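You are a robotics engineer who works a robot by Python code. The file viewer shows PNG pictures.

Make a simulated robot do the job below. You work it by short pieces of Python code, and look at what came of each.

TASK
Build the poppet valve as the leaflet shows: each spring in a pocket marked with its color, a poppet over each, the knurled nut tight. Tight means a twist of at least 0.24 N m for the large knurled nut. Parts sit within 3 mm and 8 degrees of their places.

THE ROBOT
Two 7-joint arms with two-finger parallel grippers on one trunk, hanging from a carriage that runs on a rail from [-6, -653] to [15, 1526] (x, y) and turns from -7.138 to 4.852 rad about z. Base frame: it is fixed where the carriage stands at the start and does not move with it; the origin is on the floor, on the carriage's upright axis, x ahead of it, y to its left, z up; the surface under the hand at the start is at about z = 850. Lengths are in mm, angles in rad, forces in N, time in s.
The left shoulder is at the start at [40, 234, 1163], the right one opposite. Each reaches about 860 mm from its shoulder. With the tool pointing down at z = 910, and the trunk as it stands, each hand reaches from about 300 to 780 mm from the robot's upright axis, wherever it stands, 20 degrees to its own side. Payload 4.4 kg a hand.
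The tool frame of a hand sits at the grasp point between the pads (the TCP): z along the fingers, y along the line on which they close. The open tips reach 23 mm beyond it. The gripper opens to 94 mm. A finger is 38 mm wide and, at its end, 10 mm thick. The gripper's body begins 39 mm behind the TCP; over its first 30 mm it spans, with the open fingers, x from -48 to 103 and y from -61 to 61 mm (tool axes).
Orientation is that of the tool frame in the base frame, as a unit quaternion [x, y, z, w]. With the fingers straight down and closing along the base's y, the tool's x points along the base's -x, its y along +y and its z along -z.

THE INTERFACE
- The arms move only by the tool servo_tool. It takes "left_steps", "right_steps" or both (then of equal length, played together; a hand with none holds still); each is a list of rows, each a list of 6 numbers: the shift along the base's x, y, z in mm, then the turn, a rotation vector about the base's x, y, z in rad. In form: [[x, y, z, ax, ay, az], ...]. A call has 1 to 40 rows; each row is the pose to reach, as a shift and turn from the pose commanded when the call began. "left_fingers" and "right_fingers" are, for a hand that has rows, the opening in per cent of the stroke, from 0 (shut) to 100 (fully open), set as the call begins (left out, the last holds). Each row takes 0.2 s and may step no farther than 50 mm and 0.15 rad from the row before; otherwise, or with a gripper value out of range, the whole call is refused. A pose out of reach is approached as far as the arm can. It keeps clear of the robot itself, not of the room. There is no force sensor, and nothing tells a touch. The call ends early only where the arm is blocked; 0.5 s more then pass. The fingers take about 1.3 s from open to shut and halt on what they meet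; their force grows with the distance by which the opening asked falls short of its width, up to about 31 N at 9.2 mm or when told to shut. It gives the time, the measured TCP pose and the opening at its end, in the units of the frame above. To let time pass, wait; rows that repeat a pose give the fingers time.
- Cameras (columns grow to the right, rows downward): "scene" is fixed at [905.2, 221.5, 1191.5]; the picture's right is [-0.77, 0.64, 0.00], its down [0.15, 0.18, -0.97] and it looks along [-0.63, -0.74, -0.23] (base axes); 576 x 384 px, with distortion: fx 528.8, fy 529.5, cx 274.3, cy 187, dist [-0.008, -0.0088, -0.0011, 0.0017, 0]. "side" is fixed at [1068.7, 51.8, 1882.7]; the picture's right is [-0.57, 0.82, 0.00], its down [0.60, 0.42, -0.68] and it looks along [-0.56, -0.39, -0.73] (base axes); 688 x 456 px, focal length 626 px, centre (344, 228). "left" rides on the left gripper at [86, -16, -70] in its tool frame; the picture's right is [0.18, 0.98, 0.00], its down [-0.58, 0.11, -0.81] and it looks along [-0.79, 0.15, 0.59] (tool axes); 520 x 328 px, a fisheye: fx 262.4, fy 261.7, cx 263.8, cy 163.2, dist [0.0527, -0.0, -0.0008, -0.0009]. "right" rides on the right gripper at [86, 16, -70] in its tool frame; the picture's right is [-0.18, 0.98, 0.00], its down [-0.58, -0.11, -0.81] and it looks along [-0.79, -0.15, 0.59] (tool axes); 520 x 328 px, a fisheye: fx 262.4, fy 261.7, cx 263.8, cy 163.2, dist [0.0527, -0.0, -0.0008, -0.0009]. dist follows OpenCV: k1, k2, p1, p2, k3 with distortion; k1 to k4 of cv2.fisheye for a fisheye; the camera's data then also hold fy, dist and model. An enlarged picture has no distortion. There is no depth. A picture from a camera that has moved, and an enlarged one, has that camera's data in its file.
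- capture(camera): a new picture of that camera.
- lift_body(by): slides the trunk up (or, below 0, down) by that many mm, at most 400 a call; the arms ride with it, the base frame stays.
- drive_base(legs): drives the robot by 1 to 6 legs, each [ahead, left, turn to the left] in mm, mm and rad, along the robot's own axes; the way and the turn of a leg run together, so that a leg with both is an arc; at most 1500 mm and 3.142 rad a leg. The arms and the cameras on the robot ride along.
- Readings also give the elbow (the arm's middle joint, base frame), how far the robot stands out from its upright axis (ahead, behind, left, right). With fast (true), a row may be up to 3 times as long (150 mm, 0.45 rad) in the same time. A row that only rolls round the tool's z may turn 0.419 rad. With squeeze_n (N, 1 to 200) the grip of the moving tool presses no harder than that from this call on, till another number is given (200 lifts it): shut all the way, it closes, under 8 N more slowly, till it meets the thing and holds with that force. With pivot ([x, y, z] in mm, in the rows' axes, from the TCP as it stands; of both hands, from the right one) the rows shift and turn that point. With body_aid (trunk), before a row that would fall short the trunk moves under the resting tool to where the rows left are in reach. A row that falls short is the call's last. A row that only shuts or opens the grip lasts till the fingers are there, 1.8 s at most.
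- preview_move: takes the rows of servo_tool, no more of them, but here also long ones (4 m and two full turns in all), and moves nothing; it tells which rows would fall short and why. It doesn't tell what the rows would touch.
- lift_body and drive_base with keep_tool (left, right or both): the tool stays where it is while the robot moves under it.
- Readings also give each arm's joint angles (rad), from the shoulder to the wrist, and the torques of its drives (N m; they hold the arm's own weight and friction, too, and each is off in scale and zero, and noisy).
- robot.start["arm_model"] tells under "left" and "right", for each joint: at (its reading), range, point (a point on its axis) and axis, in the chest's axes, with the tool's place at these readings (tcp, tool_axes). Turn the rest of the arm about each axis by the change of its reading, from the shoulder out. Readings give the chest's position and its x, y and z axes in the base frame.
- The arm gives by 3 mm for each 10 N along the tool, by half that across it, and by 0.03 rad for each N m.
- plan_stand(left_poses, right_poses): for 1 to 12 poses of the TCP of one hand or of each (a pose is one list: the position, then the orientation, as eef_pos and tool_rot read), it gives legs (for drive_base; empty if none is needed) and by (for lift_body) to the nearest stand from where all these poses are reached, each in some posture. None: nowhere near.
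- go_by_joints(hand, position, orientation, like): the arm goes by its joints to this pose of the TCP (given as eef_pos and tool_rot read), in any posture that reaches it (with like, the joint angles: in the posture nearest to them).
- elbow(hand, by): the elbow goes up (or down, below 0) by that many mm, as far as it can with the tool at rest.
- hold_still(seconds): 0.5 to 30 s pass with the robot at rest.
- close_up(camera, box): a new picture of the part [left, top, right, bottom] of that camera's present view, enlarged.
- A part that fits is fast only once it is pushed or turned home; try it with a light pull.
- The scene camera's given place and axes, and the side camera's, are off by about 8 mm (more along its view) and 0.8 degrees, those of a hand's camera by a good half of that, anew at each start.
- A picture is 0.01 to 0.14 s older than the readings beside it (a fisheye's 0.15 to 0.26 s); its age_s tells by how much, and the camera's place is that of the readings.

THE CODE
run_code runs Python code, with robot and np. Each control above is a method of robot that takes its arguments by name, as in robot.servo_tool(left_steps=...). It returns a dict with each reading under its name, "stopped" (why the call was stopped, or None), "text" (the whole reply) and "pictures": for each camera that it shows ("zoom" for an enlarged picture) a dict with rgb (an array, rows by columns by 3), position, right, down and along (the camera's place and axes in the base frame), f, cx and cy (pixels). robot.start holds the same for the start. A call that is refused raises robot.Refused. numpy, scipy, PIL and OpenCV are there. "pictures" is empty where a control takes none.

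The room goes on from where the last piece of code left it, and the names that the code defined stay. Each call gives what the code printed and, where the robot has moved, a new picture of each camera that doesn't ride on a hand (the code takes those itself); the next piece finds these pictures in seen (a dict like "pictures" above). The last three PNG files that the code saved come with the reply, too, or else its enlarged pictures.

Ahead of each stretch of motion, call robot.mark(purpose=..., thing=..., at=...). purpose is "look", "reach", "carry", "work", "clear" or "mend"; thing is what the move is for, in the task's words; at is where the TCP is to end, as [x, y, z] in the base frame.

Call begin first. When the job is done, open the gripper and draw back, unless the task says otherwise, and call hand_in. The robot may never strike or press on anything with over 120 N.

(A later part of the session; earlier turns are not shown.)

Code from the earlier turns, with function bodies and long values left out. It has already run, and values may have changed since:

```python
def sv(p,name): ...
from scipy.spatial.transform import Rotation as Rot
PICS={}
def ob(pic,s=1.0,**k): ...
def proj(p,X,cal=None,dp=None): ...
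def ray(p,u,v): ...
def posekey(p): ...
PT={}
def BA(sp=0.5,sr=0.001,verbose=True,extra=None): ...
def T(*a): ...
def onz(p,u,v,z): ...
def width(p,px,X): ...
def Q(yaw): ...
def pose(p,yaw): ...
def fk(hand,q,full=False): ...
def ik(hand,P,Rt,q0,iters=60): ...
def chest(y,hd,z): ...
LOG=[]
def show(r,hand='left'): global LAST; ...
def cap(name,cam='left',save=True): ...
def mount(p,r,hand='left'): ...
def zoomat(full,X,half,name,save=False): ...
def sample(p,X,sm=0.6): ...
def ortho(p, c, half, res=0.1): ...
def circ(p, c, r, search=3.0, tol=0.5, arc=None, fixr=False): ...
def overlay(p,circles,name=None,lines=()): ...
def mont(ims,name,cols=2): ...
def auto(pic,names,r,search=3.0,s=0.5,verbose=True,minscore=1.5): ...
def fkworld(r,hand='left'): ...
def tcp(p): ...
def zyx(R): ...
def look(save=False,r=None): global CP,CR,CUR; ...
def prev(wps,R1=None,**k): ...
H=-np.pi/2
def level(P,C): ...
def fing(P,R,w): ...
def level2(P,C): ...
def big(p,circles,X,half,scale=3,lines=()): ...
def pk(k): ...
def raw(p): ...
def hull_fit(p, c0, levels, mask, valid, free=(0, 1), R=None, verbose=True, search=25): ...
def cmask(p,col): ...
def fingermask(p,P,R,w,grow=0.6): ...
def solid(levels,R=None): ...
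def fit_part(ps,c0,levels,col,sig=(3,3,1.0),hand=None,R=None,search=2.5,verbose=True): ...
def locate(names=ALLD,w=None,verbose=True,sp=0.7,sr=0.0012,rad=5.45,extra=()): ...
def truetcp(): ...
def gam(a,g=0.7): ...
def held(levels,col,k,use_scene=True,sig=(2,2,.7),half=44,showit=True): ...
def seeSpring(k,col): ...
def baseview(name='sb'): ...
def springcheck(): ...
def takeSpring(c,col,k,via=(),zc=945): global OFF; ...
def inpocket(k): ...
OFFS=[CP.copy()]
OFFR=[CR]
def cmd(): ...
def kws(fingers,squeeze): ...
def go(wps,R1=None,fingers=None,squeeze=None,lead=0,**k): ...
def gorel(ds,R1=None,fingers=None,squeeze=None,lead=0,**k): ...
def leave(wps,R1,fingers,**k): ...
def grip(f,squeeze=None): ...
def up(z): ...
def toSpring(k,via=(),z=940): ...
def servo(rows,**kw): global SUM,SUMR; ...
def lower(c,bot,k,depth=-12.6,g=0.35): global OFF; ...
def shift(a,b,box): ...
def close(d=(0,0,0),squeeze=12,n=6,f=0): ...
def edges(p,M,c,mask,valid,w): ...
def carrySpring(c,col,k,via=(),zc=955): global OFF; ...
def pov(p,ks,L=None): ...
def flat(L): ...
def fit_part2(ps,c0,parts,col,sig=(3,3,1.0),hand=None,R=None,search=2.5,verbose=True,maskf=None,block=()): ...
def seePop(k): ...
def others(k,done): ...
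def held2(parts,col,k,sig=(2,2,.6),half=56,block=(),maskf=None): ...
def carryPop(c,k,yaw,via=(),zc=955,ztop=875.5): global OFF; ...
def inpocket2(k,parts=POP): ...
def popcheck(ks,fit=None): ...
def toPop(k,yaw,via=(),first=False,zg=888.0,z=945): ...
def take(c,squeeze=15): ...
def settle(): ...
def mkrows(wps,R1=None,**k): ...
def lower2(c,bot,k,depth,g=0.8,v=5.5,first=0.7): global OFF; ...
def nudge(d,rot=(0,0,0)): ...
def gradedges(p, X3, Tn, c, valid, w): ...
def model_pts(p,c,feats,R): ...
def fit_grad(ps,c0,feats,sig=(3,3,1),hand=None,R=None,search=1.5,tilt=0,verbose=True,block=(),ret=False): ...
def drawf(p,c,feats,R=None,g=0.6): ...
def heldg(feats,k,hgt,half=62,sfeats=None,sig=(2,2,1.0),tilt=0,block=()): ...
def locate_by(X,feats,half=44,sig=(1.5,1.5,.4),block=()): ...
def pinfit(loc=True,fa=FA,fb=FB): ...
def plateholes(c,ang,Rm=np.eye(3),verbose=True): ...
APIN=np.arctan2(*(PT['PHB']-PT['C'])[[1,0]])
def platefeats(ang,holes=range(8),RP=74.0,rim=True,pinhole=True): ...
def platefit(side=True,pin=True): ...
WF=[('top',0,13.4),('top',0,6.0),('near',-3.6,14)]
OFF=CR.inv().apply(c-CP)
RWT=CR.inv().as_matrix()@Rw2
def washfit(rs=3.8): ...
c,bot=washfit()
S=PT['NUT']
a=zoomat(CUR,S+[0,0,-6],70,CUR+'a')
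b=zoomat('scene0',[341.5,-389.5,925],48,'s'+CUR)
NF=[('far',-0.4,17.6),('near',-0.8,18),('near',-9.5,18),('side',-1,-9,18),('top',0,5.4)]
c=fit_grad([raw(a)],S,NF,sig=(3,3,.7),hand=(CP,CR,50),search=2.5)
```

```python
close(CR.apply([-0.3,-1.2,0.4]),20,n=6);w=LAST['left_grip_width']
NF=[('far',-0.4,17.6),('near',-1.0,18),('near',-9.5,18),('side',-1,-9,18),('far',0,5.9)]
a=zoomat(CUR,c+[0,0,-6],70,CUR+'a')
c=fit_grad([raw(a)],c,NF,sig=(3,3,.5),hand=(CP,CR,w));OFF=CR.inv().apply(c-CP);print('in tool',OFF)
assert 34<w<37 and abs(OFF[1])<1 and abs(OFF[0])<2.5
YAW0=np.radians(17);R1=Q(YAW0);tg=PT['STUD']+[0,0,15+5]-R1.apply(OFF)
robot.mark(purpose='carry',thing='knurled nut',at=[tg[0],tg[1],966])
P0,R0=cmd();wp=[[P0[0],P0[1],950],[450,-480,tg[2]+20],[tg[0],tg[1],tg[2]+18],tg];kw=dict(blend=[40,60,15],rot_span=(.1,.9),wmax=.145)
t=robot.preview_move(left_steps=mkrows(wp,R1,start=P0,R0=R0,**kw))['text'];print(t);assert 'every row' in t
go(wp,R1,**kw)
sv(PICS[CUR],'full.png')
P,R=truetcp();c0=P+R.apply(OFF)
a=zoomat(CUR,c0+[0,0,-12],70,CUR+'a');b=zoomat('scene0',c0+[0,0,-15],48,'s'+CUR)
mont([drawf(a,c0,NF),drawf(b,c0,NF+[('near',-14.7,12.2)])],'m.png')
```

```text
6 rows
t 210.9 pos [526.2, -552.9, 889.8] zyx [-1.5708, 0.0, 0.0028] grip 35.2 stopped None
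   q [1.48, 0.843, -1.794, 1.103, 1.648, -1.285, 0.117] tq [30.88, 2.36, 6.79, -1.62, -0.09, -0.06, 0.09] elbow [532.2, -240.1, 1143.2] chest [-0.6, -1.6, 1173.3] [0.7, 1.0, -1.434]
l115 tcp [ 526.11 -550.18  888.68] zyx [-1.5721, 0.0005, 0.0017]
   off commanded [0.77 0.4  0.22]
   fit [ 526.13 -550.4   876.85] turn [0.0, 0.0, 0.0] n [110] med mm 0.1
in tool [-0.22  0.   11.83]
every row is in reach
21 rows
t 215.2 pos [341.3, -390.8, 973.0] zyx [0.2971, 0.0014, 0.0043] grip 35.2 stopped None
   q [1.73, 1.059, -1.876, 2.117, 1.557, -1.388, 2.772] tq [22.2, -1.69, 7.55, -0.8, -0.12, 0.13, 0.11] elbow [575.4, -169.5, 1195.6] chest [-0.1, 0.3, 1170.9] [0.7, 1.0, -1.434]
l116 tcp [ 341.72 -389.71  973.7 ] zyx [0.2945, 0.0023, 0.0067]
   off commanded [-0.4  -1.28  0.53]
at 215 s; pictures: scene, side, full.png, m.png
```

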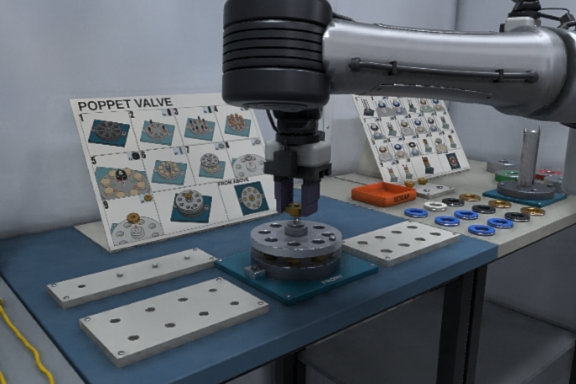

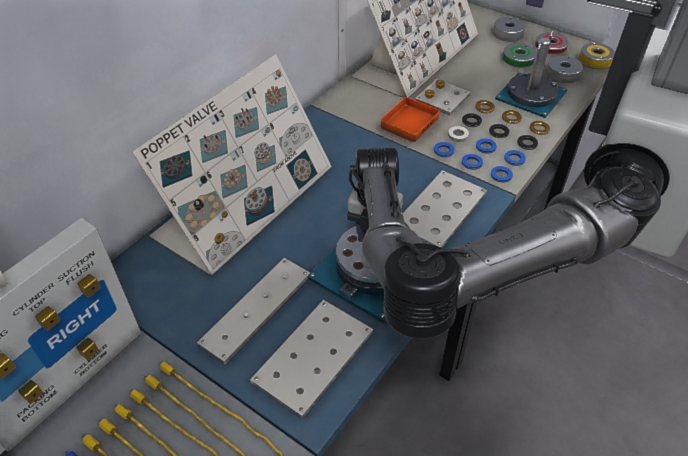

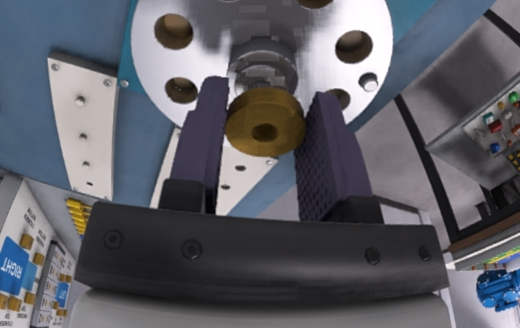

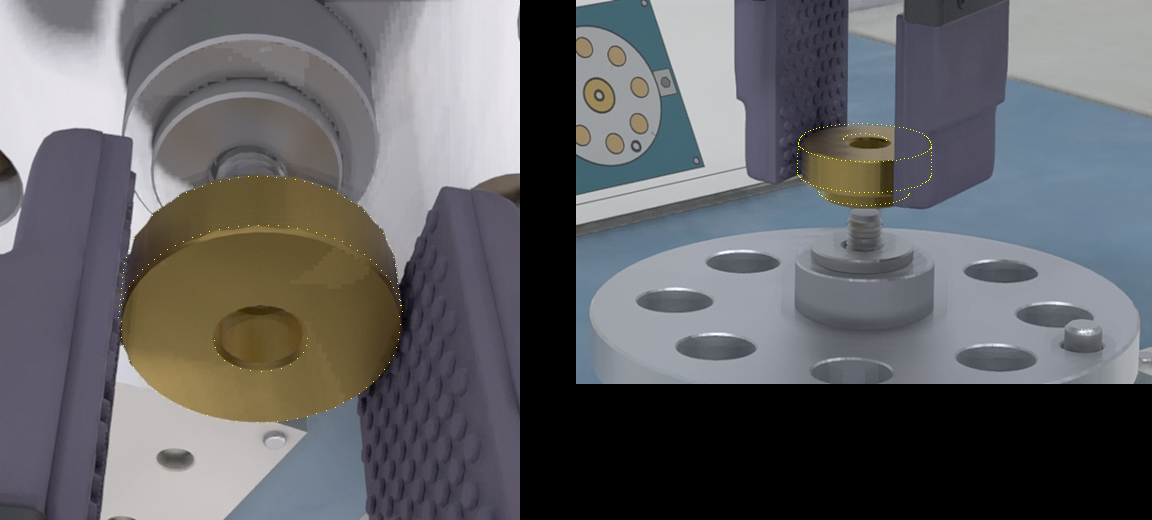

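```python
F1=platefeats(APIN,[0,1,3,4,5,6,7],75,pinhole=False)
HUBC,RPL=fit_grad([PICS['sl114']],[341.4,-389.5,928.1],F1,(.3,.3,1),None,None,search=1.0,tilt=(.005,.005,.02),ret=True);APL=APIN+Rot.from_matrix(RPL).as_rotvec()[2];print(np.degrees(APL))
HUBC=np.array([341.4,-389.5,928.1])
def locplate():
    p=PICS[CUR];p.pop('dp',None);w=LAST['left_grip_width'];fm=fingermask(p,CP,CR,w,0);zs=[];fs=[]
    for i in range(8):
        t=APL+np.radians(22.5+45*i);X=HUBC+[52.1*np.cos(t),52.1*np.sin(t),-14.2];u,v=proj(p,X)
        if not(20<u<500 and 15<v<125) or fm[int(v),int(u)] or 225<u<300: continue
        zs.append(zoomat(CUR,X,44,CUR+'p%d'%i));fs.append([('top',-14.2,10.4,(X-HUBC)[:2])])
    zs.append(zoomat(CUR,HUBC,50,CUR+'hub'));fs.append([('near',-0.8,19),('near',0,18.3)])
    c=fit_grad(zs,HUBC,fs,(2,2,2),(CP,CR,w),search=1.5);p['dp']=np.r_[HUBC-c,0,0,0];print('   dp',p['dp'][:3])
NFS=[('far',-0.4,17.6),('near',-9.5,18),('side',-1,-9,18),('top',0,5.9),('near',-14.6,12.2)]
def nutfit(showit=True):
    locplate();P,R=truetcp();w=LAST['left_grip_width'];c0=P+R.apply(OFF);Rm=R.as_matrix()@np.diag([-1,1,-1.])
    a=zoomat(CUR,c0+[0,0,-8],68,CUR+'a');b=zoomat('scene0',c0+[0,0,-15],48,'s'+CUR)
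    c,Rm=fit_grad([a,b],c0,[NF,NFS],(2,2,1.5),(P,R,w),Rm,search=1.2,tilt=(.03,.03,0),ret=True)
    bot=c-Rm[:,2]*15;print('in tool',R.inv().apply(c-P),'under - stud top',bot-PT['STUD'],'axis',np.round(Rm[:,2],4).tolist())
    if showit: mont([drawf(a,c,NF,Rm),drawf(b,c,NFS,Rm)],'m.png')
    return c,bot
c,bot=nutfit()
rows=[[0,0,-0.1*(i+1),0,0,-0.4*(i+1)] for i in range(3)]
try: print(robot.preview_move(left_steps=rows)['text'])
except Exception as e: print(e)
```

```text
fit [ 341.16 -389.61  927.98] turn [0.0003, -0.0012, -0.0042] n [550] med mm 0.15
111.66868746812679
   fit [ 340.79 -391.3   926.61] turn [0.0, 0.0, -0.0] n [52, 48, 32, 71] med mm 0.06
   dp [0.61 1.8  1.49]
   fit [ 341.75 -388.13  964.35] turn [-0.0084, 0.0253, 0.0] n [104, 44] med mm 0.1
in tool [ 0.59 -0.11 10.84] under - stud top [-0.21  1.32  8.29] axis [0.0294, 0.0026, 0.9996]
every row is in reach
at 215 s; pictures: scene, side, m.png
```

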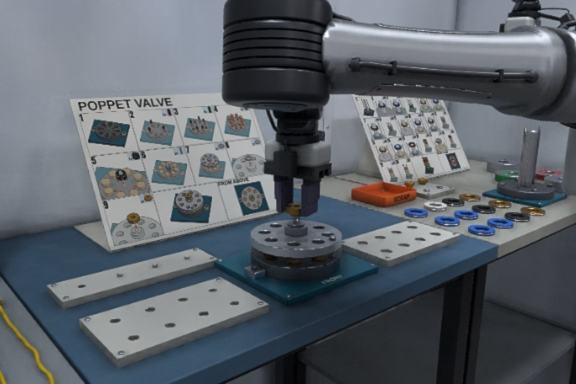

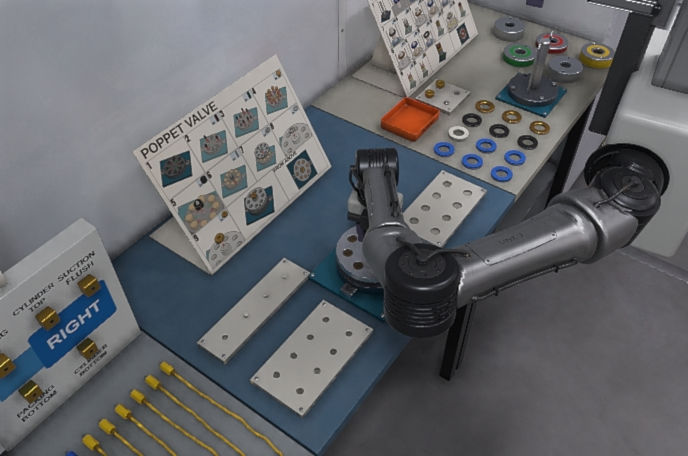

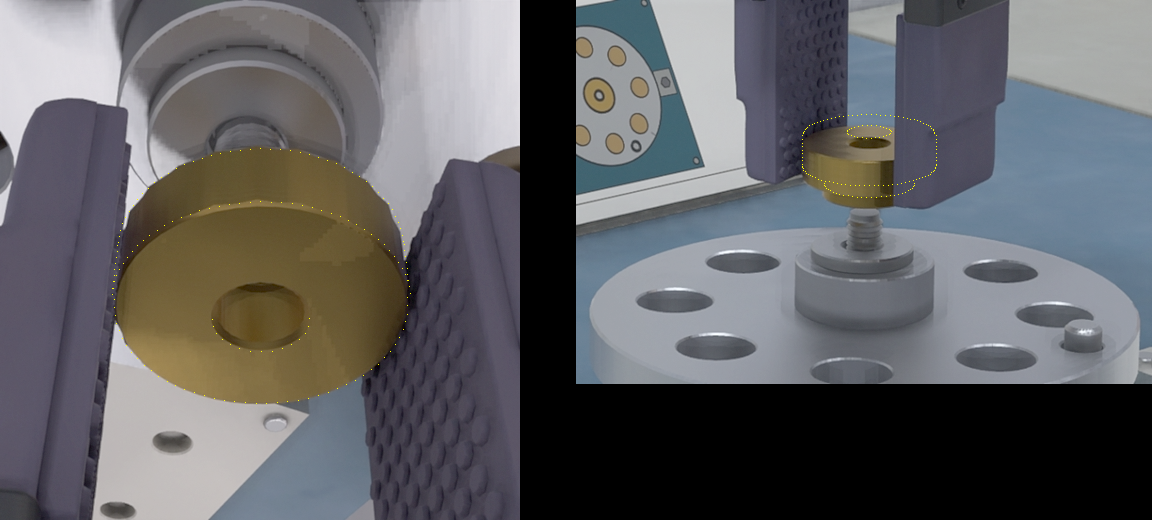

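```python
settle()
c,bot=nutfit()
```

```text
t 215.7 pos [341.3, -391.0, 973.2] zyx [0.2951, 0.0014, 0.0043] grip 35.2 stopped None
   q [1.73, 1.059, -1.876, 2.117, 1.557, -1.388, 2.772] tq [23.21, -0.95, 7.24, 0.03, -0.19, -0.04, 0.03] elbow [575.4, -169.5, 1195.6] chest [-0.2, 0.2, 1170.9] [0.7, 1.0, -1.434]
l117 tcp [ 341.74 -389.89  973.98] zyx [0.294, 0.0026, 0.0061]
   fit [ 340.64 -391.32  928.45] turn [0.0, 0.0, -0.0] n [52, 47, 31, 66] med mm 0.06
   dp [ 0.76  1.82 -0.35]
   fit [ 342.84 -387.78  961.61] turn [-0.0106, 0.0071, 0.0] n [116, 62] med mm 0.09
in tool [-0.44  0.11 12.02] under - stud top [1.15 1.62 5.54] axis [0.0113, 0.0055, 0.9999]
at 216 s; pictures: scene, side, m.png
```

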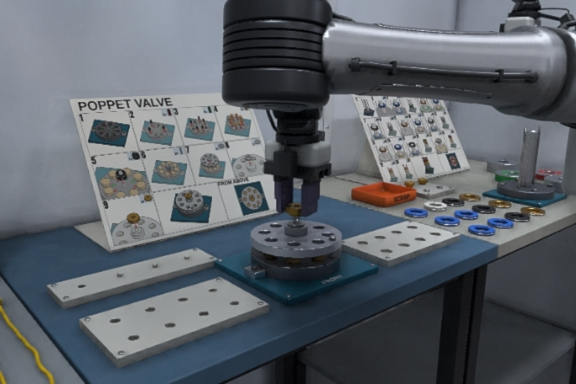

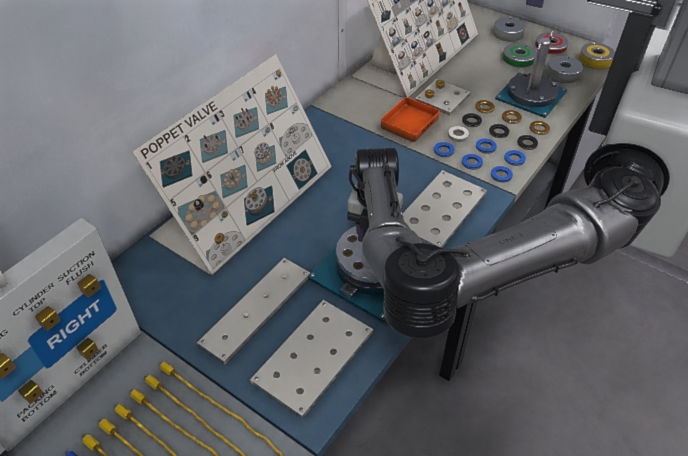

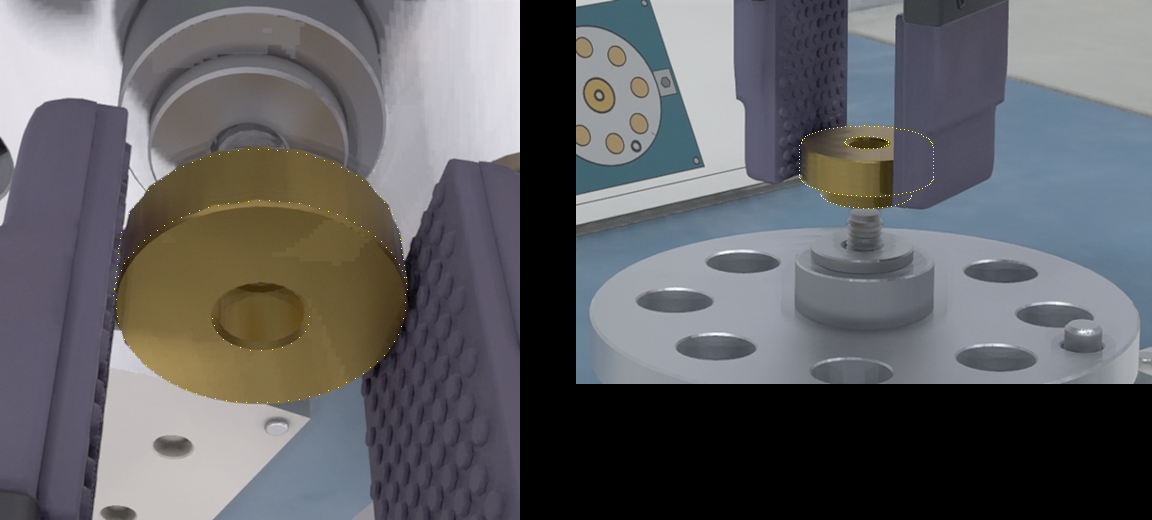

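```python
P,R=truetcp();OFF=R.inv().apply(c-P)
d=PT['STUD']+[0,0,-2.5]-bot;dm=d+(P-cmd()[0]);print(d,dm);d=0.65*d+0.35*dm
rv=(Q(zyx(CR)[0])*CR.inv()).as_rotvec()*0.7;print(rv)
rows=[[d[0],d[1],z]+list(rv) for z in (-1.5,-4,d[2]+1.5,d[2]+0.3,d[2],d[2])]
servo([list(map(float,r)) for r in rows]);OFFS.pop();OFFR.pop()
c,bot=nutfit()
```

```text
[-1.15 -1.62 -8.04] [ 0.04 -0.14 -7.49]
[-0. -0.  0.]
6 rows
t 217.0 pos [341.7, -390.8, 966.4] zyx [0.2931, 0.0006, -0.004] grip 35.2 stopped None
   q [1.716, 1.056, -1.881, 2.117, 1.531, -1.375, 2.78] tq [22.18, -0.13, 7.64, 0.59, 0.03, -0.24, 0.12] elbow [577.8, -170.8, 1194.4] chest [-0.2, -0.1, 1170.9] [0.7, 1.0, -1.434]
l118 tcp [ 342.62 -390.41  966.28] zyx [0.2936, -0.0028, -0.0043]
   off commanded [ 0.98 -0.53  1.19]
   fit [ 342.38 -391.11  928.12] turn [0.0, 0.0, -0.0] n [52, 48, 30, 66] med mm 0.05
   dp [-0.98  1.61 -0.02]
   fit [ 342.11 -388.6   954.13] turn [-0.011, 0.0067, -0.0] n [113, 66] med mm 0.1
in tool [-0.47  0.12 12.12] under - stud top [ 0.55  0.67 -1.93] axis [0.0028, 0.0144, 0.9999]
at 217 s; pictures: scene, side, m.png
```

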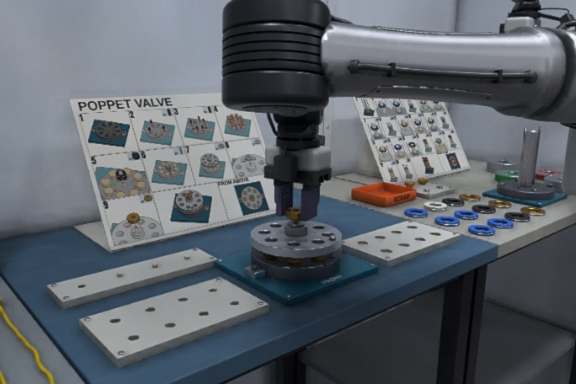

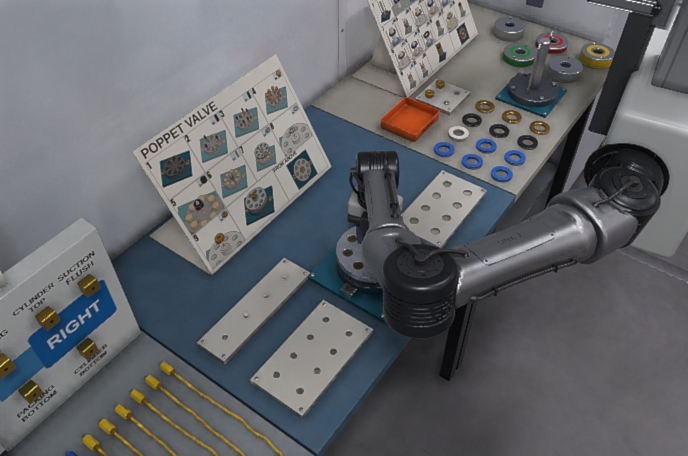

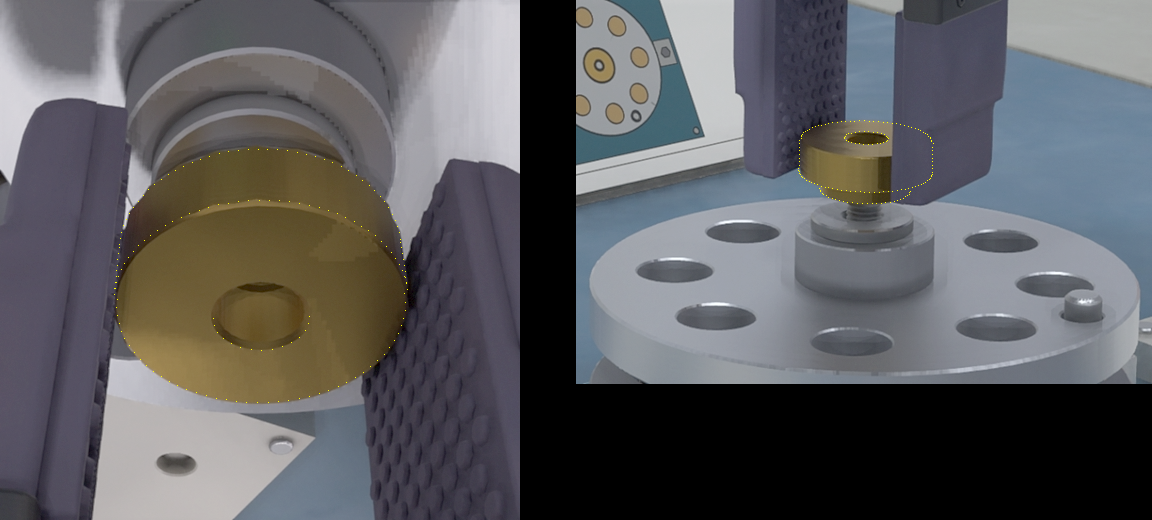

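```python
def prof(total,vmax,acc=0.13):
    for n in range(1,41):
        k=np.arange(1,n+1);v=np.minimum(np.minimum(acc*k,acc*(n+1-k)),vmax)
        if v.sum()>=abs(total): return np.cumsum(v)/v.sum()*total
PITCH=1.5
def turnrows(total,d0=(0,0,0),vmax=0.36,pitch=PITCH,off=None):
    o=CR.apply([OFF[0],OFF[1],0]) if off is None else np.array(off);rows=[]
    for i,a in enumerate(prof(total,vmax)):
        s=o-Rot.from_euler('z',a).apply(o)+np.array(d0)*min(1,(i+1)/2)+[0,0,pitch*a/(2*np.pi)]
        rows.append(list(map(float,s))+[0.,0.,float(a)])
    return rows
P,R=truetcp();OFF=R.inv().apply(c-P)
robot.mark(purpose='work',thing='knurled nut',at=[341.5,-389.5,963])
rows=[[-0.4,-0.6,-1.8,0,0,0]]+[[r[0]-.4,r[1]-.6,r[2]-1.8]+r[3:] for r in turnrows(-5.5,vmax=0.3)]
rows.append(rows[-1])
servo(rows);OFFS.pop();OFFR.pop()
c,bot=nutfit()
```

```text
22 rows
t 221.6 pos [342.2, -392.5, 964.2] zyx [1.075, -0.0004, -0.0072] grip 35.2 stopped None
   q [1.768, 1.042, -1.941, 2.114, 1.546, -1.353, -2.721] tq [18.77, -2.01, 6.5, -1.65, -0.61, 0.46, -0.02] elbow [572.8, -173.9, 1198.2] chest [1.2, -0.3, 1167.9] [0.7, 1.0, -1.434]
l119 tcp [ 341.19 -389.88  963.65] zyx [1.0748, -0.0017, -0.0066]
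   off commanded [ 1.2  -0.55  1.89]
   fit [ 340.94 -389.4   928.38] turn [-0.0, -0.0, 0.0] n [52, 20, 50] med mm 0.05
   dp [ 0.46 -0.1  -0.28]
   fit [ 341.69 -390.01  951.65] turn [-0.0124, 0.0156, -0.0] n [110, 105] med mm 0.09
in tool [ 0.02  0.03 11.72] under - stud top [ 0.04 -0.73 -4.42] axis [0.009, 0.014, 0.9999]
at 222 s; pictures: scene, side, m.png
```

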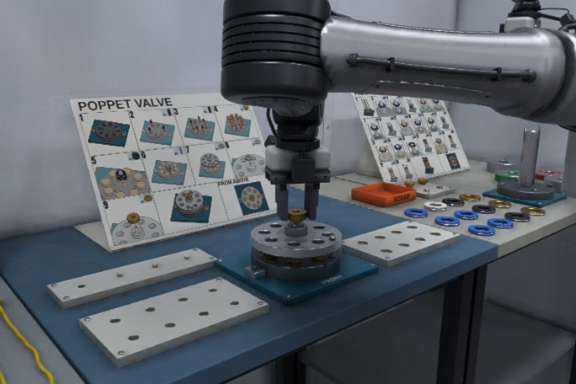

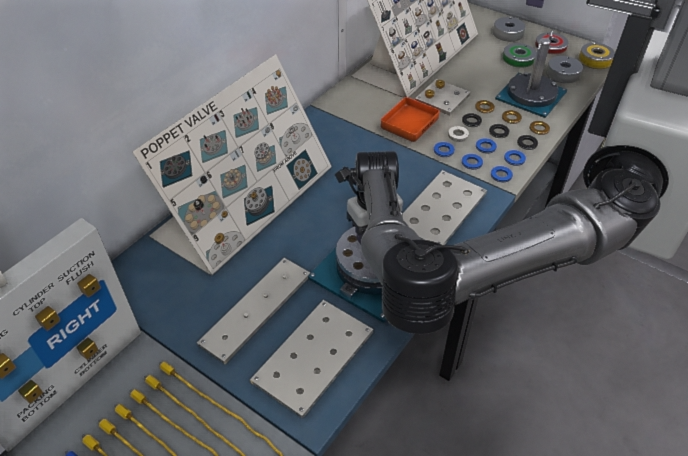

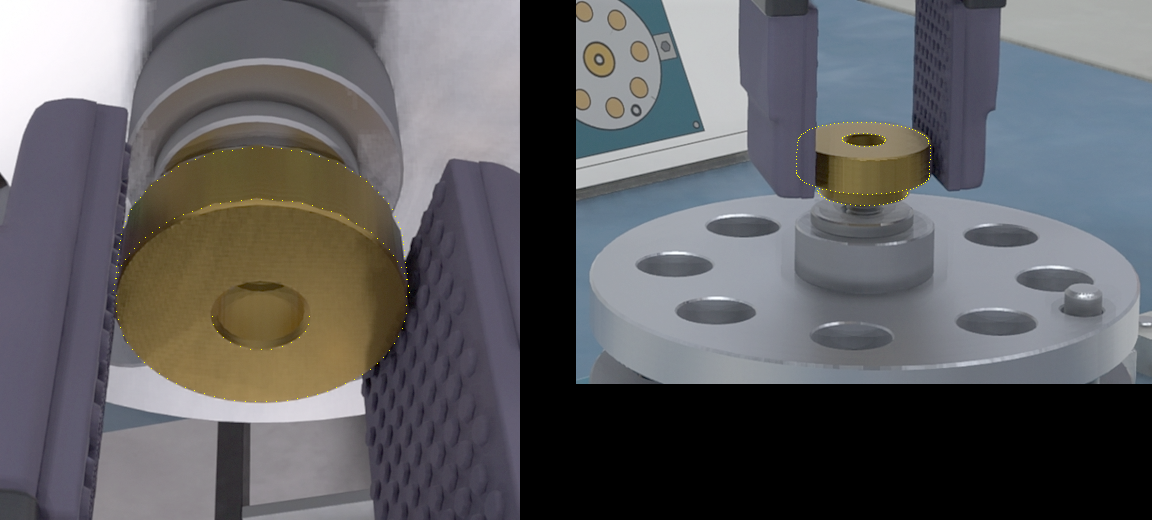

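```python
def nutfree():
    b=zoomat('scene0',[341.5,-389.5,938],48,'s'+CUR)
    c0=np.array([341.5,-389.5,NZ[-1]]);P,R=CP,CR
    c,Rm=fit_grad([b],c0,NFS[:4],(.15,.15,2),(P,R,LAST['left_grip_width']),search=1.5,tilt=(.02,.02,0),ret=True)
    return c,drawf(b,c,NFS,Rm)
def nutintool(cz):
    a=zoomat(CUR,[341.5,-389.5,cz-8],68,CUR+'a');c=fit_grad([raw(a)],[341.5,-389.5,cz],NF,(3,3,1.0),(CP,CR,LAST['left_grip_width']),search=2.5)
    o=CR.inv().apply(c-CP);print('   nut in tool',o);return o,drawf(raw(a),c,NF)
def back(total,d0):
    rows=[[0.]*6]+turnrows(total,d0,vmax=0.41,pitch=0,off=[0,0,0]);rows.append(rows[-1])
    servo(rows,left_fingers=48)
NZ=[951.65]
back(5.5,(0.3,0.8,1.4))
c,im=nutfree();NZ.append(c[2]);o,im2=nutintool(c[2]);mont([im2,im],'m.png')
```

```text
18 rows
t 225.9 pos [341.2, -391.2, 964.5] zyx [0.2971, -0.0017, -0.0023] grip 45.1 stopped None
   q [1.717, 1.052, -1.892, 2.115, 1.531, -1.368, 2.786] tq [21.45, -0.62, 7.67, -1.04, -0.17, -0.05, 0.01] elbow [575.0, -172.5, 1189.6] chest [-0.1, 0.0, 1170.4] [0.7, 1.0, -1.434]
l120 tcp [ 341.62 -391.17  963.69] zyx [0.3004, -0.0014, -0.0022]
   off commanded [ 0.04 -1.09  0.65]
   fit [ 341.46 -389.46  951.73] turn [-0.0129, 0.0095, -0.0] n [75] med mm 0.13
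   fit [ 342.37 -391.89  951.76] turn [-0.0, 0.0, 0.0] n [166] med mm 0.07
   nut in tool [-0.49 -0.89 11.93]
at 226 s; pictures: scene, side, m.png
```

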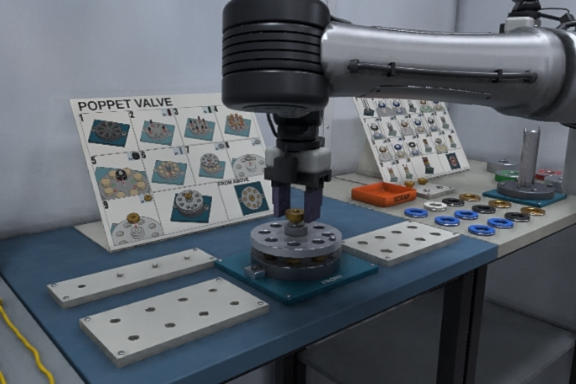

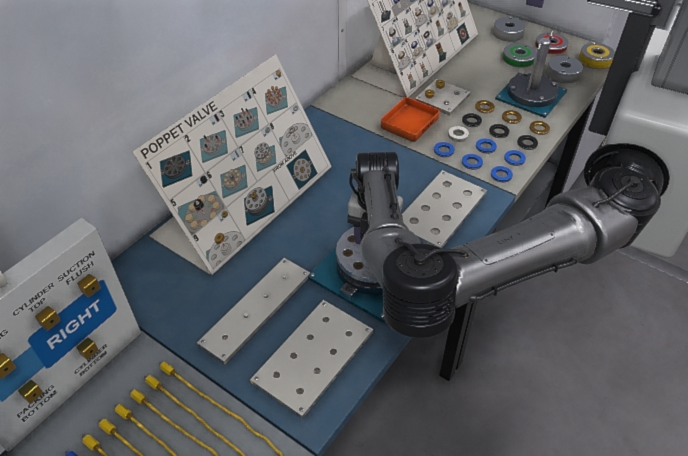

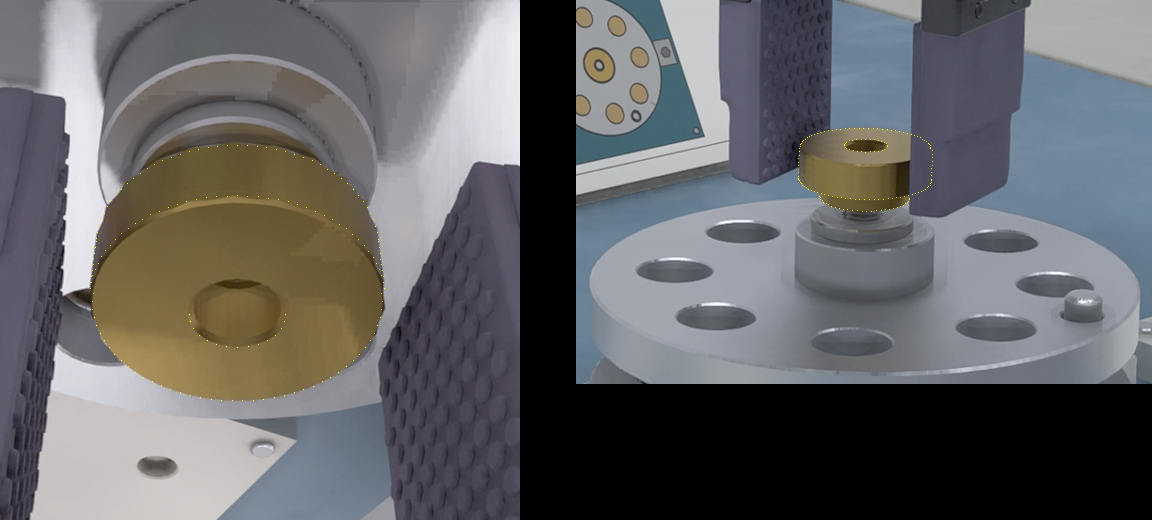

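```python
def stroke(total,d0=(0,0,-0.4),sq=16,vmax=0.38,pitch=None):
    rows=[[0.]*6]+turnrows(total,d0,vmax=vmax,pitch=pitch or PITCH,off=[0,0,0]);rows.append(rows[-1])
    servo(rows,left_fingers=0,squeeze_n=sq);OFFS.pop();OFFR.pop()
    c,im=nutfree();NZ.append(c[2]);print('nut top',np.array(NZ));mont([im],'m.png',1)
stroke(-5.5,(0.5,-0.2,-0.4))
```

```text
19 rows
t 230.9 pos [343.0, -391.1, 963.1] zyx [1.0795, 0.0021, -0.0034] grip 35.3 stopped None
   q [1.744, 1.047, -1.937, 2.112, 1.531, -1.34, -2.717] tq [20.44, 0.11, 6.82, -0.02, -0.09, -0.42, -0.01] elbow [575.0, -174.3, 1198.6] chest [0.2, -0.3, 1173.1] [0.7, 1.0, -1.434]
l121 tcp [ 342.85 -390.23  962.04] zyx [1.0787, 0.0005, -0.001]
   off commanded [ 1.62 -0.59  0.81]
   fit [ 341.51 -389.51  950.42] turn [-0.0138, 0.0097, 0.0] n [77] med mm 0.13
nut top [951.65 951.73 950.42]
at 231 s; pictures: scene, side, m.png
```

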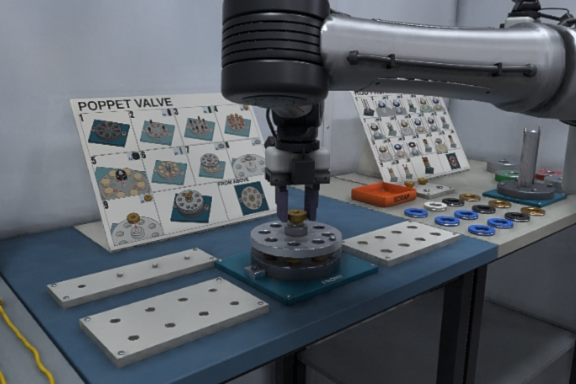

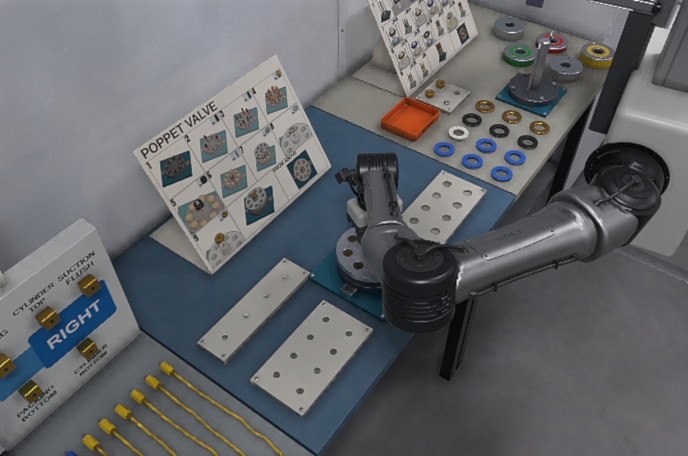

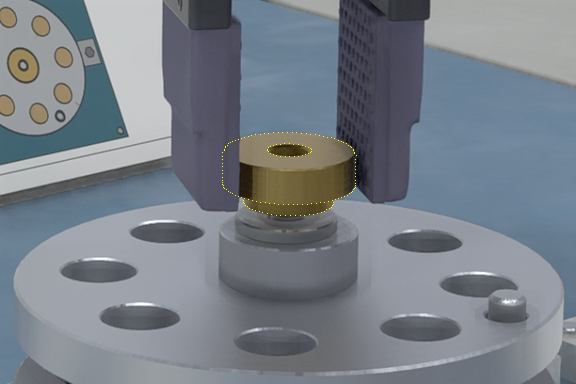

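```python
print(NZ, cmd())
print(LAST['text'])
```

```text
[951.65, np.float64(951.7338218251642), np.float64(950.4154715652236)] (array([ 341.29, -390.92,  961.84]), Rotation.from_matrix(array([[-0.47, -0.88,  0.  ],
                            [-0.88,  0.47, -0.  ],
                            [-0.  , -0.  , -1.  ]])))
time: 230.9
left_eef_pos: [343.0, -391.1, 963.1]
left_tool_rot: [-0.514, 0.858, -0.002, 0.0]
left_grip_width: 35.3
left_joint angles: [1.744, 1.047, -1.937, 2.112, 1.531, -1.34, -2.717]
left_joint torques: [20.44, 0.11, 6.82, -0.02, -0.09, -0.42, -0.01]
left_elbow: [575.0, -174.3, 1198.6]
right_eef_pos: [-359.3, -390.6, 1192.0]
right_tool_rot: [0.657, 0.754, 0.0, 0.0]
right_grip_width: 94.3
right_joint angles: [0.133, 2.068, 0.126, 2.155, 2.128, -1.51, 0.565]
right_joint torques: [6.16, 14.76, 6.99, -5.43, 0.13, -0.22, -0.09]
right_elbow: [-550.6, -123.9, 1358.3]
left joints allow a turn about the tool's z of: [0.175, -5.585]
trunk travel left (down, up): [-308.0, 462.0]
robot x, y, heading: [0.7, 1.0, -1.434]
stands out: [544.0, 94.0, 620.0, 646.0]
chest position: [0.2, -0.3, 1173.1]
chest axes: [[0.1387, -0.9903, 0.0003], [0.9903, 0.1387, -0.0001], [0.0, 0.0004, 1.0]]
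at 231 s; pictures: none, as the robot has not moved
```

```python
robot.mark(purpose='work',thing='knurled nut',at=[341.5,-390.0,960.5])
back(5.5,(-0.3,-0.1,0.4))
o,im=nutintool(NZ[-1]); mont([im],'n.png',1)
```

```text
18 rows
t 235.1 pos [340.7, -392.0, 961.0] zyx [0.2991, 0.0, 0.0] grip 45.2 stopped None
   q [1.693, 1.054, -1.876, 2.114, 1.517, -1.368, 2.787] tq [21.58, -0.24, 7.54, -0.18, -0.25, 0.15, 0.12] elbow [575.5, -171.8, 1191.2] chest [-1.2, 0.8, 1173.8] [0.7, 1.0, -1.434]
l122 tcp [ 341.02 -390.58  961.82] zyx [0.2998, -0.0008, -0.003]
   off commanded [-0.73 -0.85 -0.75]
   fit [ 341.51 -391.04  950.74] turn [-0.0, 0.0, 0.0] n [161] med mm 0.08
   nut in tool [-0.32 -0.55 11.09]
at 235 s; pictures: scene, side, n.png
```

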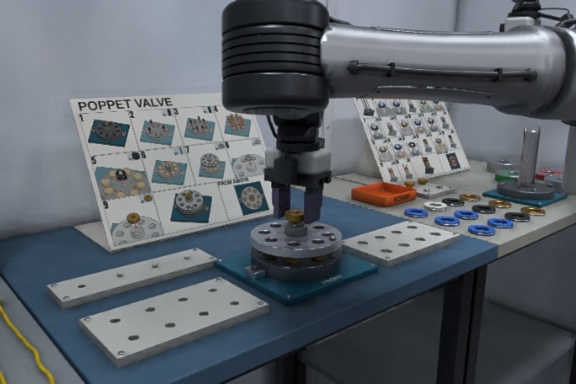

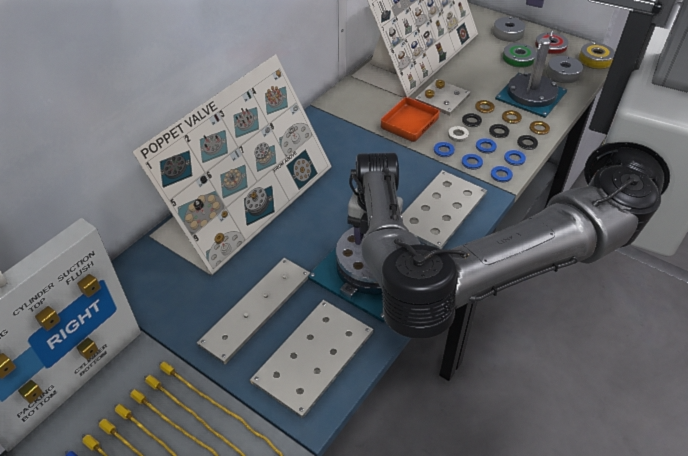

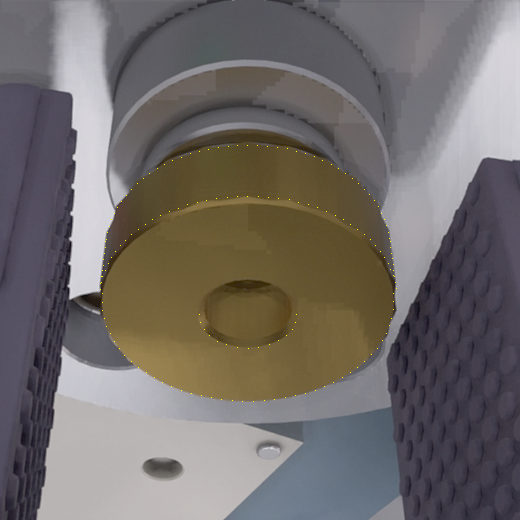

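```python
stroke(-5.5,d0=(0.15,-0.2,-0.4))
```

```text
19 rows
t 240.4 pos [342.6, -391.9, 959.8] zyx [1.0795, 0.0003, -0.0045] grip 35.2 stopped None
   q [1.742, 1.044, -1.939, 2.112, 1.525, -1.34, -2.714] tq [26.01, -0.28, 8.99, 0.2, 0.1, -0.14, 0.15] elbow [570.4, -174.8, 1196.3] chest [0.2, 0.3, 1174.5] [0.7, 1.0, -1.434]
l123 tcp [ 341.92 -390.57  960.4 ] zyx [1.0802, -0.0012, -0.0065]
   off commanded [ 1.1  -0.85 -0.31]
   fit [ 341.5  -389.5   949.12] turn [-0.0135, 0.0097, 0.0] n [76] med mm 0.13
nut top [951.65 951.73 950.42 949.12]
at 240 s; pictures: scene, side, m.png
```

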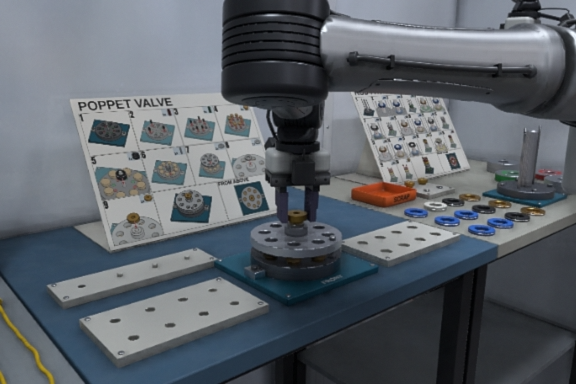

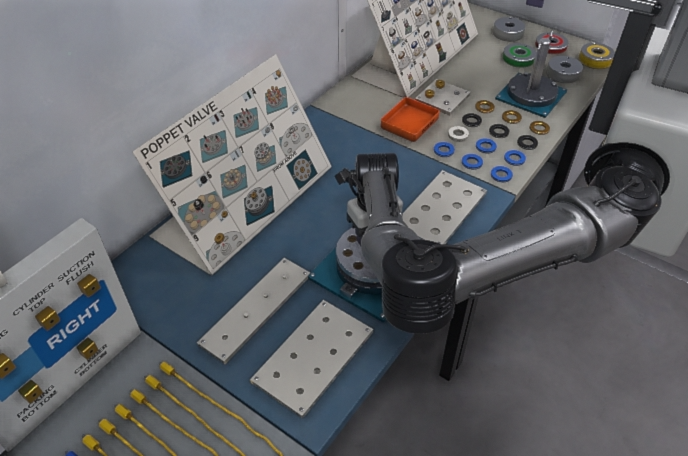

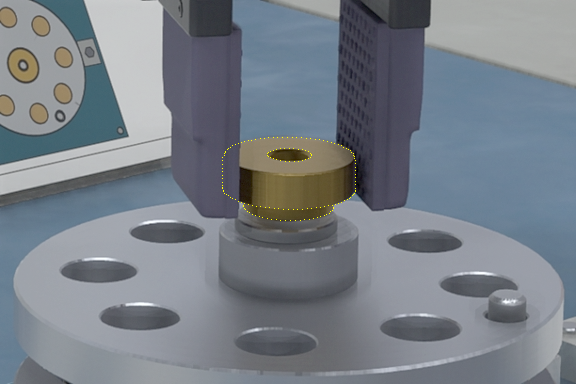

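```python
back(5.5,(0,0,0.4))
o,im=nutintool(NZ[-1])
d=CR.apply([o[0],o[1],0]);print(d)
stroke(-5.5,d0=(float(np.clip(d[0]*0.3,-.3,.3)),float(np.clip(d[1]*0.3,-.3,.3)),-0.4))
```

```text
18 rows
t 245.2 pos [341.8, -392.8, 961.4] zyx [0.2931, -0.0034, -0.0045] grip 45.3 stopped None
   q [1.714, 1.051, -1.894, 2.112, 1.522, -1.367, 2.782] tq [21.66, -1.39, 7.14, -0.81, -0.31, 0.02, 0.07] elbow [573.6, -172.7, 1191.2] chest [0.7, -0.9, 1170.3] [0.7, 1.0, -1.434]
l124 tcp [ 341.37 -392.18  960.32] zyx [0.2959, -0.0059, -0.0059]
   off commanded [-0.16 -1.85  0.05]
   fit [ 341.16 -391.48  947.76] turn [-0.0, 0.0, -0.0] n [156] med mm 0.08
   nut in tool [ 0.08  0.8  12.55]
[-0.31  0.75 -0.01]
19 rows
t 250.0 pos [342.4, -392.5, 959.8] zyx [1.0767, 0.001, -0.0017] grip 35.1 stopped None
   q [1.761, 1.044, -1.955, 2.114, 1.536, -1.335, -2.717] tq [22.54, -1.81, 8.35, 0.75, 0.35, 0.06, 0.05] elbow [573.4, -171.9, 1199.0] chest [0.4, 0.1, 1170.0] [0.7, 1.0, -1.434]
l125 tcp [ 342.02 -390.29  958.5 ] zyx [1.0773, 0.0003, -0.0051]
   off commanded [ 1.17 -1.15  0.01]
   fit [ 341.51 -389.5   947.8 ] turn [-0.0139, 0.0095, 0.0] n [76] med mm 0.13
nut top [951.65 951.73 950.42 949.12 947.8 ]
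at 250 s; pictures: scene, side, m.png
```

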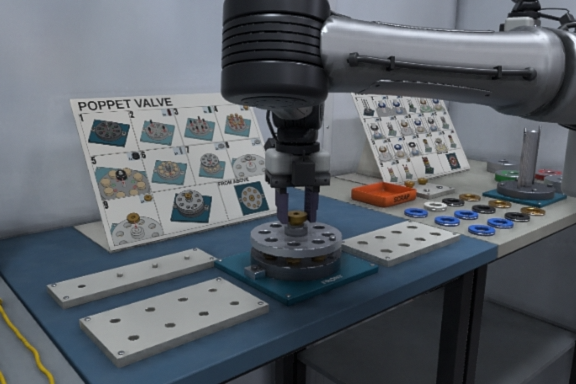

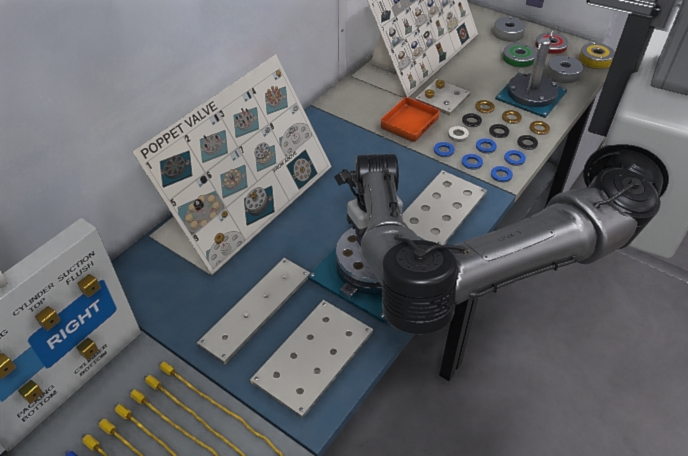

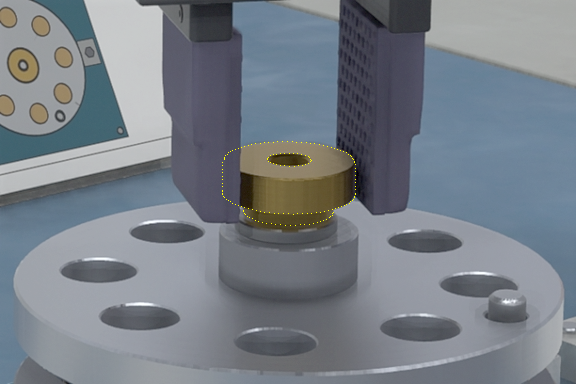

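```python
a=zoomat('scene0',[341.5,-389.5,935],30,'gap1')
b=zoomat(CUR,[341.5,-389.5,934],40,'gap2')
```

```text
at 250 s; pictures: 853_zoom.png, 854_zoom.png
```

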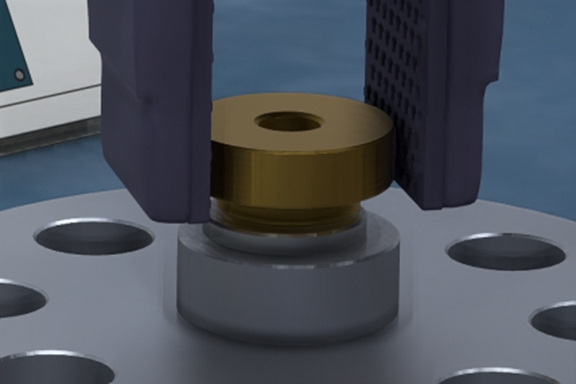

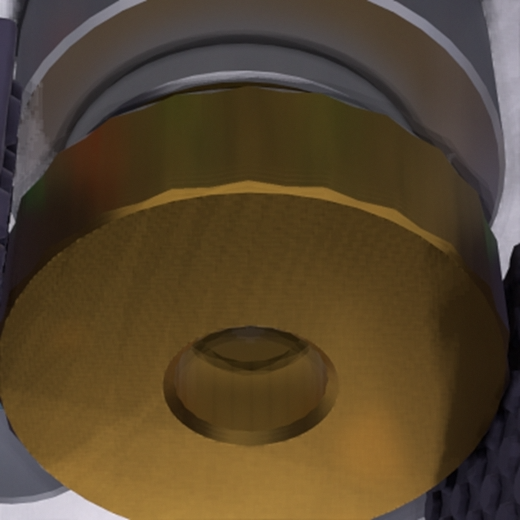

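```python
print('free tq7',[l['left_joint torques'][6] for l in LOG[-9:]])
back(5.5,(0,0,0.4))
o,im=nutintool(NZ[-1])
d=CR.apply([o[0],o[1],0]);print(d)
stroke(-3.4,d0=(float(np.clip(d[0]*0.3,-.3,.3)),float(np.clip(d[1]*0.3,-.3,.3)),-0.4))
```

```text
free tq7 [0.03, 0.12, -0.02, 0.01, -0.01, 0.12, 0.15, 0.07, 0.05]
18 rows
t 254.4 pos [341.8, -390.9, 960.7] zyx [0.2951, -0.0017, -0.0023] grip 45.0 stopped None
   q [1.716, 1.049, -1.901, 2.112, 1.525, -1.36, 2.784] tq [21.68, -0.68, 7.42, -0.16, -0.2, 0.07, 0.05] elbow [573.8, -176.9, 1191.8] chest [0.3, 0.7, 1170.8] [0.7, 1.0, -1.434]
l126 tcp [ 340.42 -390.19  960.63] zyx [0.2947, -0.0016, -0.0003]
   off commanded [-0.52 -0.05  1.12]
   fit [ 341.28 -389.83  948.5 ] turn [-0.0, 0.0, -0.0] n [158] med mm 0.08
   nut in tool [-0.91  0.09 12.13]
[0.84 0.35 0.  ]
13 rows
t 257.9 pos [342.5, -392.5, 959.1] zyx [-3.0996, 0.0001, -0.004] grip 35.6 stopped None
   q [1.768, 1.045, -1.953, 2.112, 1.55, -1.342, -0.618] tq [21.16, -1.79, 8.04, -0.89, -0.18, -0.21, -0.18] elbow [574.8, -174.2, 1196.8] chest [0.1, -0.5, 1166.5] [0.7, 1.0, -1.434]
l127 tcp [ 342.23 -389.31  958.64] zyx [-3.1002, -0.0011, -0.0036]
   off commanded [1.82 0.47 0.54]
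   fit [ 341.47 -389.47  946.91] turn [-0.0091, 0.0049, -0.0] n [17] med mm 0.13
nut top [951.65 951.73 950.42 949.12 947.8  946.91]
at 258 s; pictures: scene, side, m.png
```

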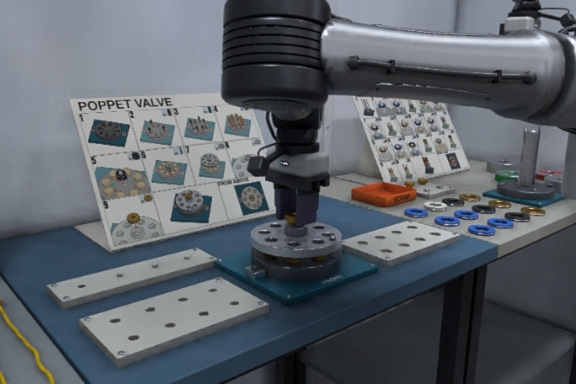

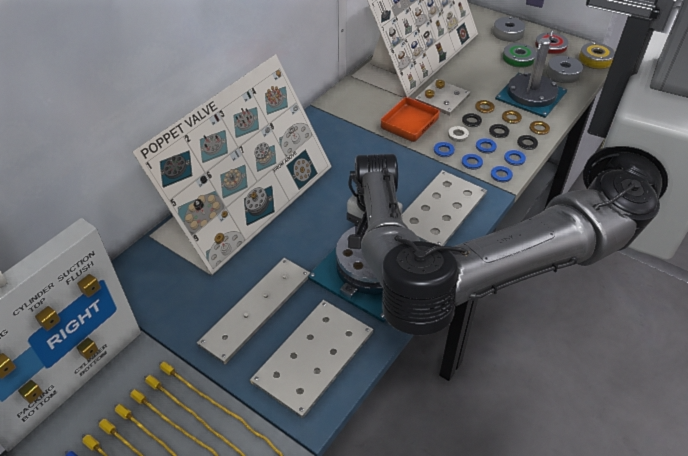

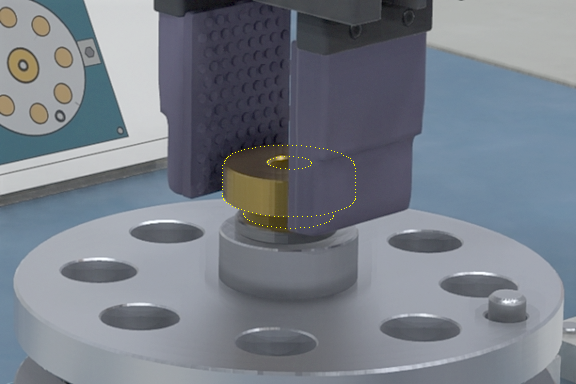

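```python
def nutzoom(name):
    return zoomat(CUR,CP+CR.apply([0,0,14.]),52,name)
z0=nutzoom('t0')
rows=turnrows(-0.3,vmax=0.1,pitch=0,off=[0,0,0]);rows.append(rows[-1])
servo(rows);OFFS.pop();OFFR.pop()
z1=nutzoom('t1')
mont([gam(z0['rgb']) if callable(gam) else z0['rgb'],gam(z1['rgb'])],'m.png',2)
```

```text
4 rows
t 258.8 pos [342.7, -392.5, 958.9] zyx [2.8869, 0.0017, -0.0022] grip 35.2 stopped None
   q [1.758, 1.045, -1.941, 2.112, 1.543, -1.347, -0.913] tq [20.38, -1.6, 6.39, 0.36, -0.22, -0.16, -0.13] elbow [576.6, -175.0, 1193.1] chest [0.5, -0.5, 1166.6] [0.7, 1.1, -1.434]
l128 tcp [ 342.66 -389.43  958.7 ] zyx [2.8872, 0.0024, -0.0]
   off commanded [2.23 0.18 0.47]
at 259 s; pictures: scene, side, m.png
```

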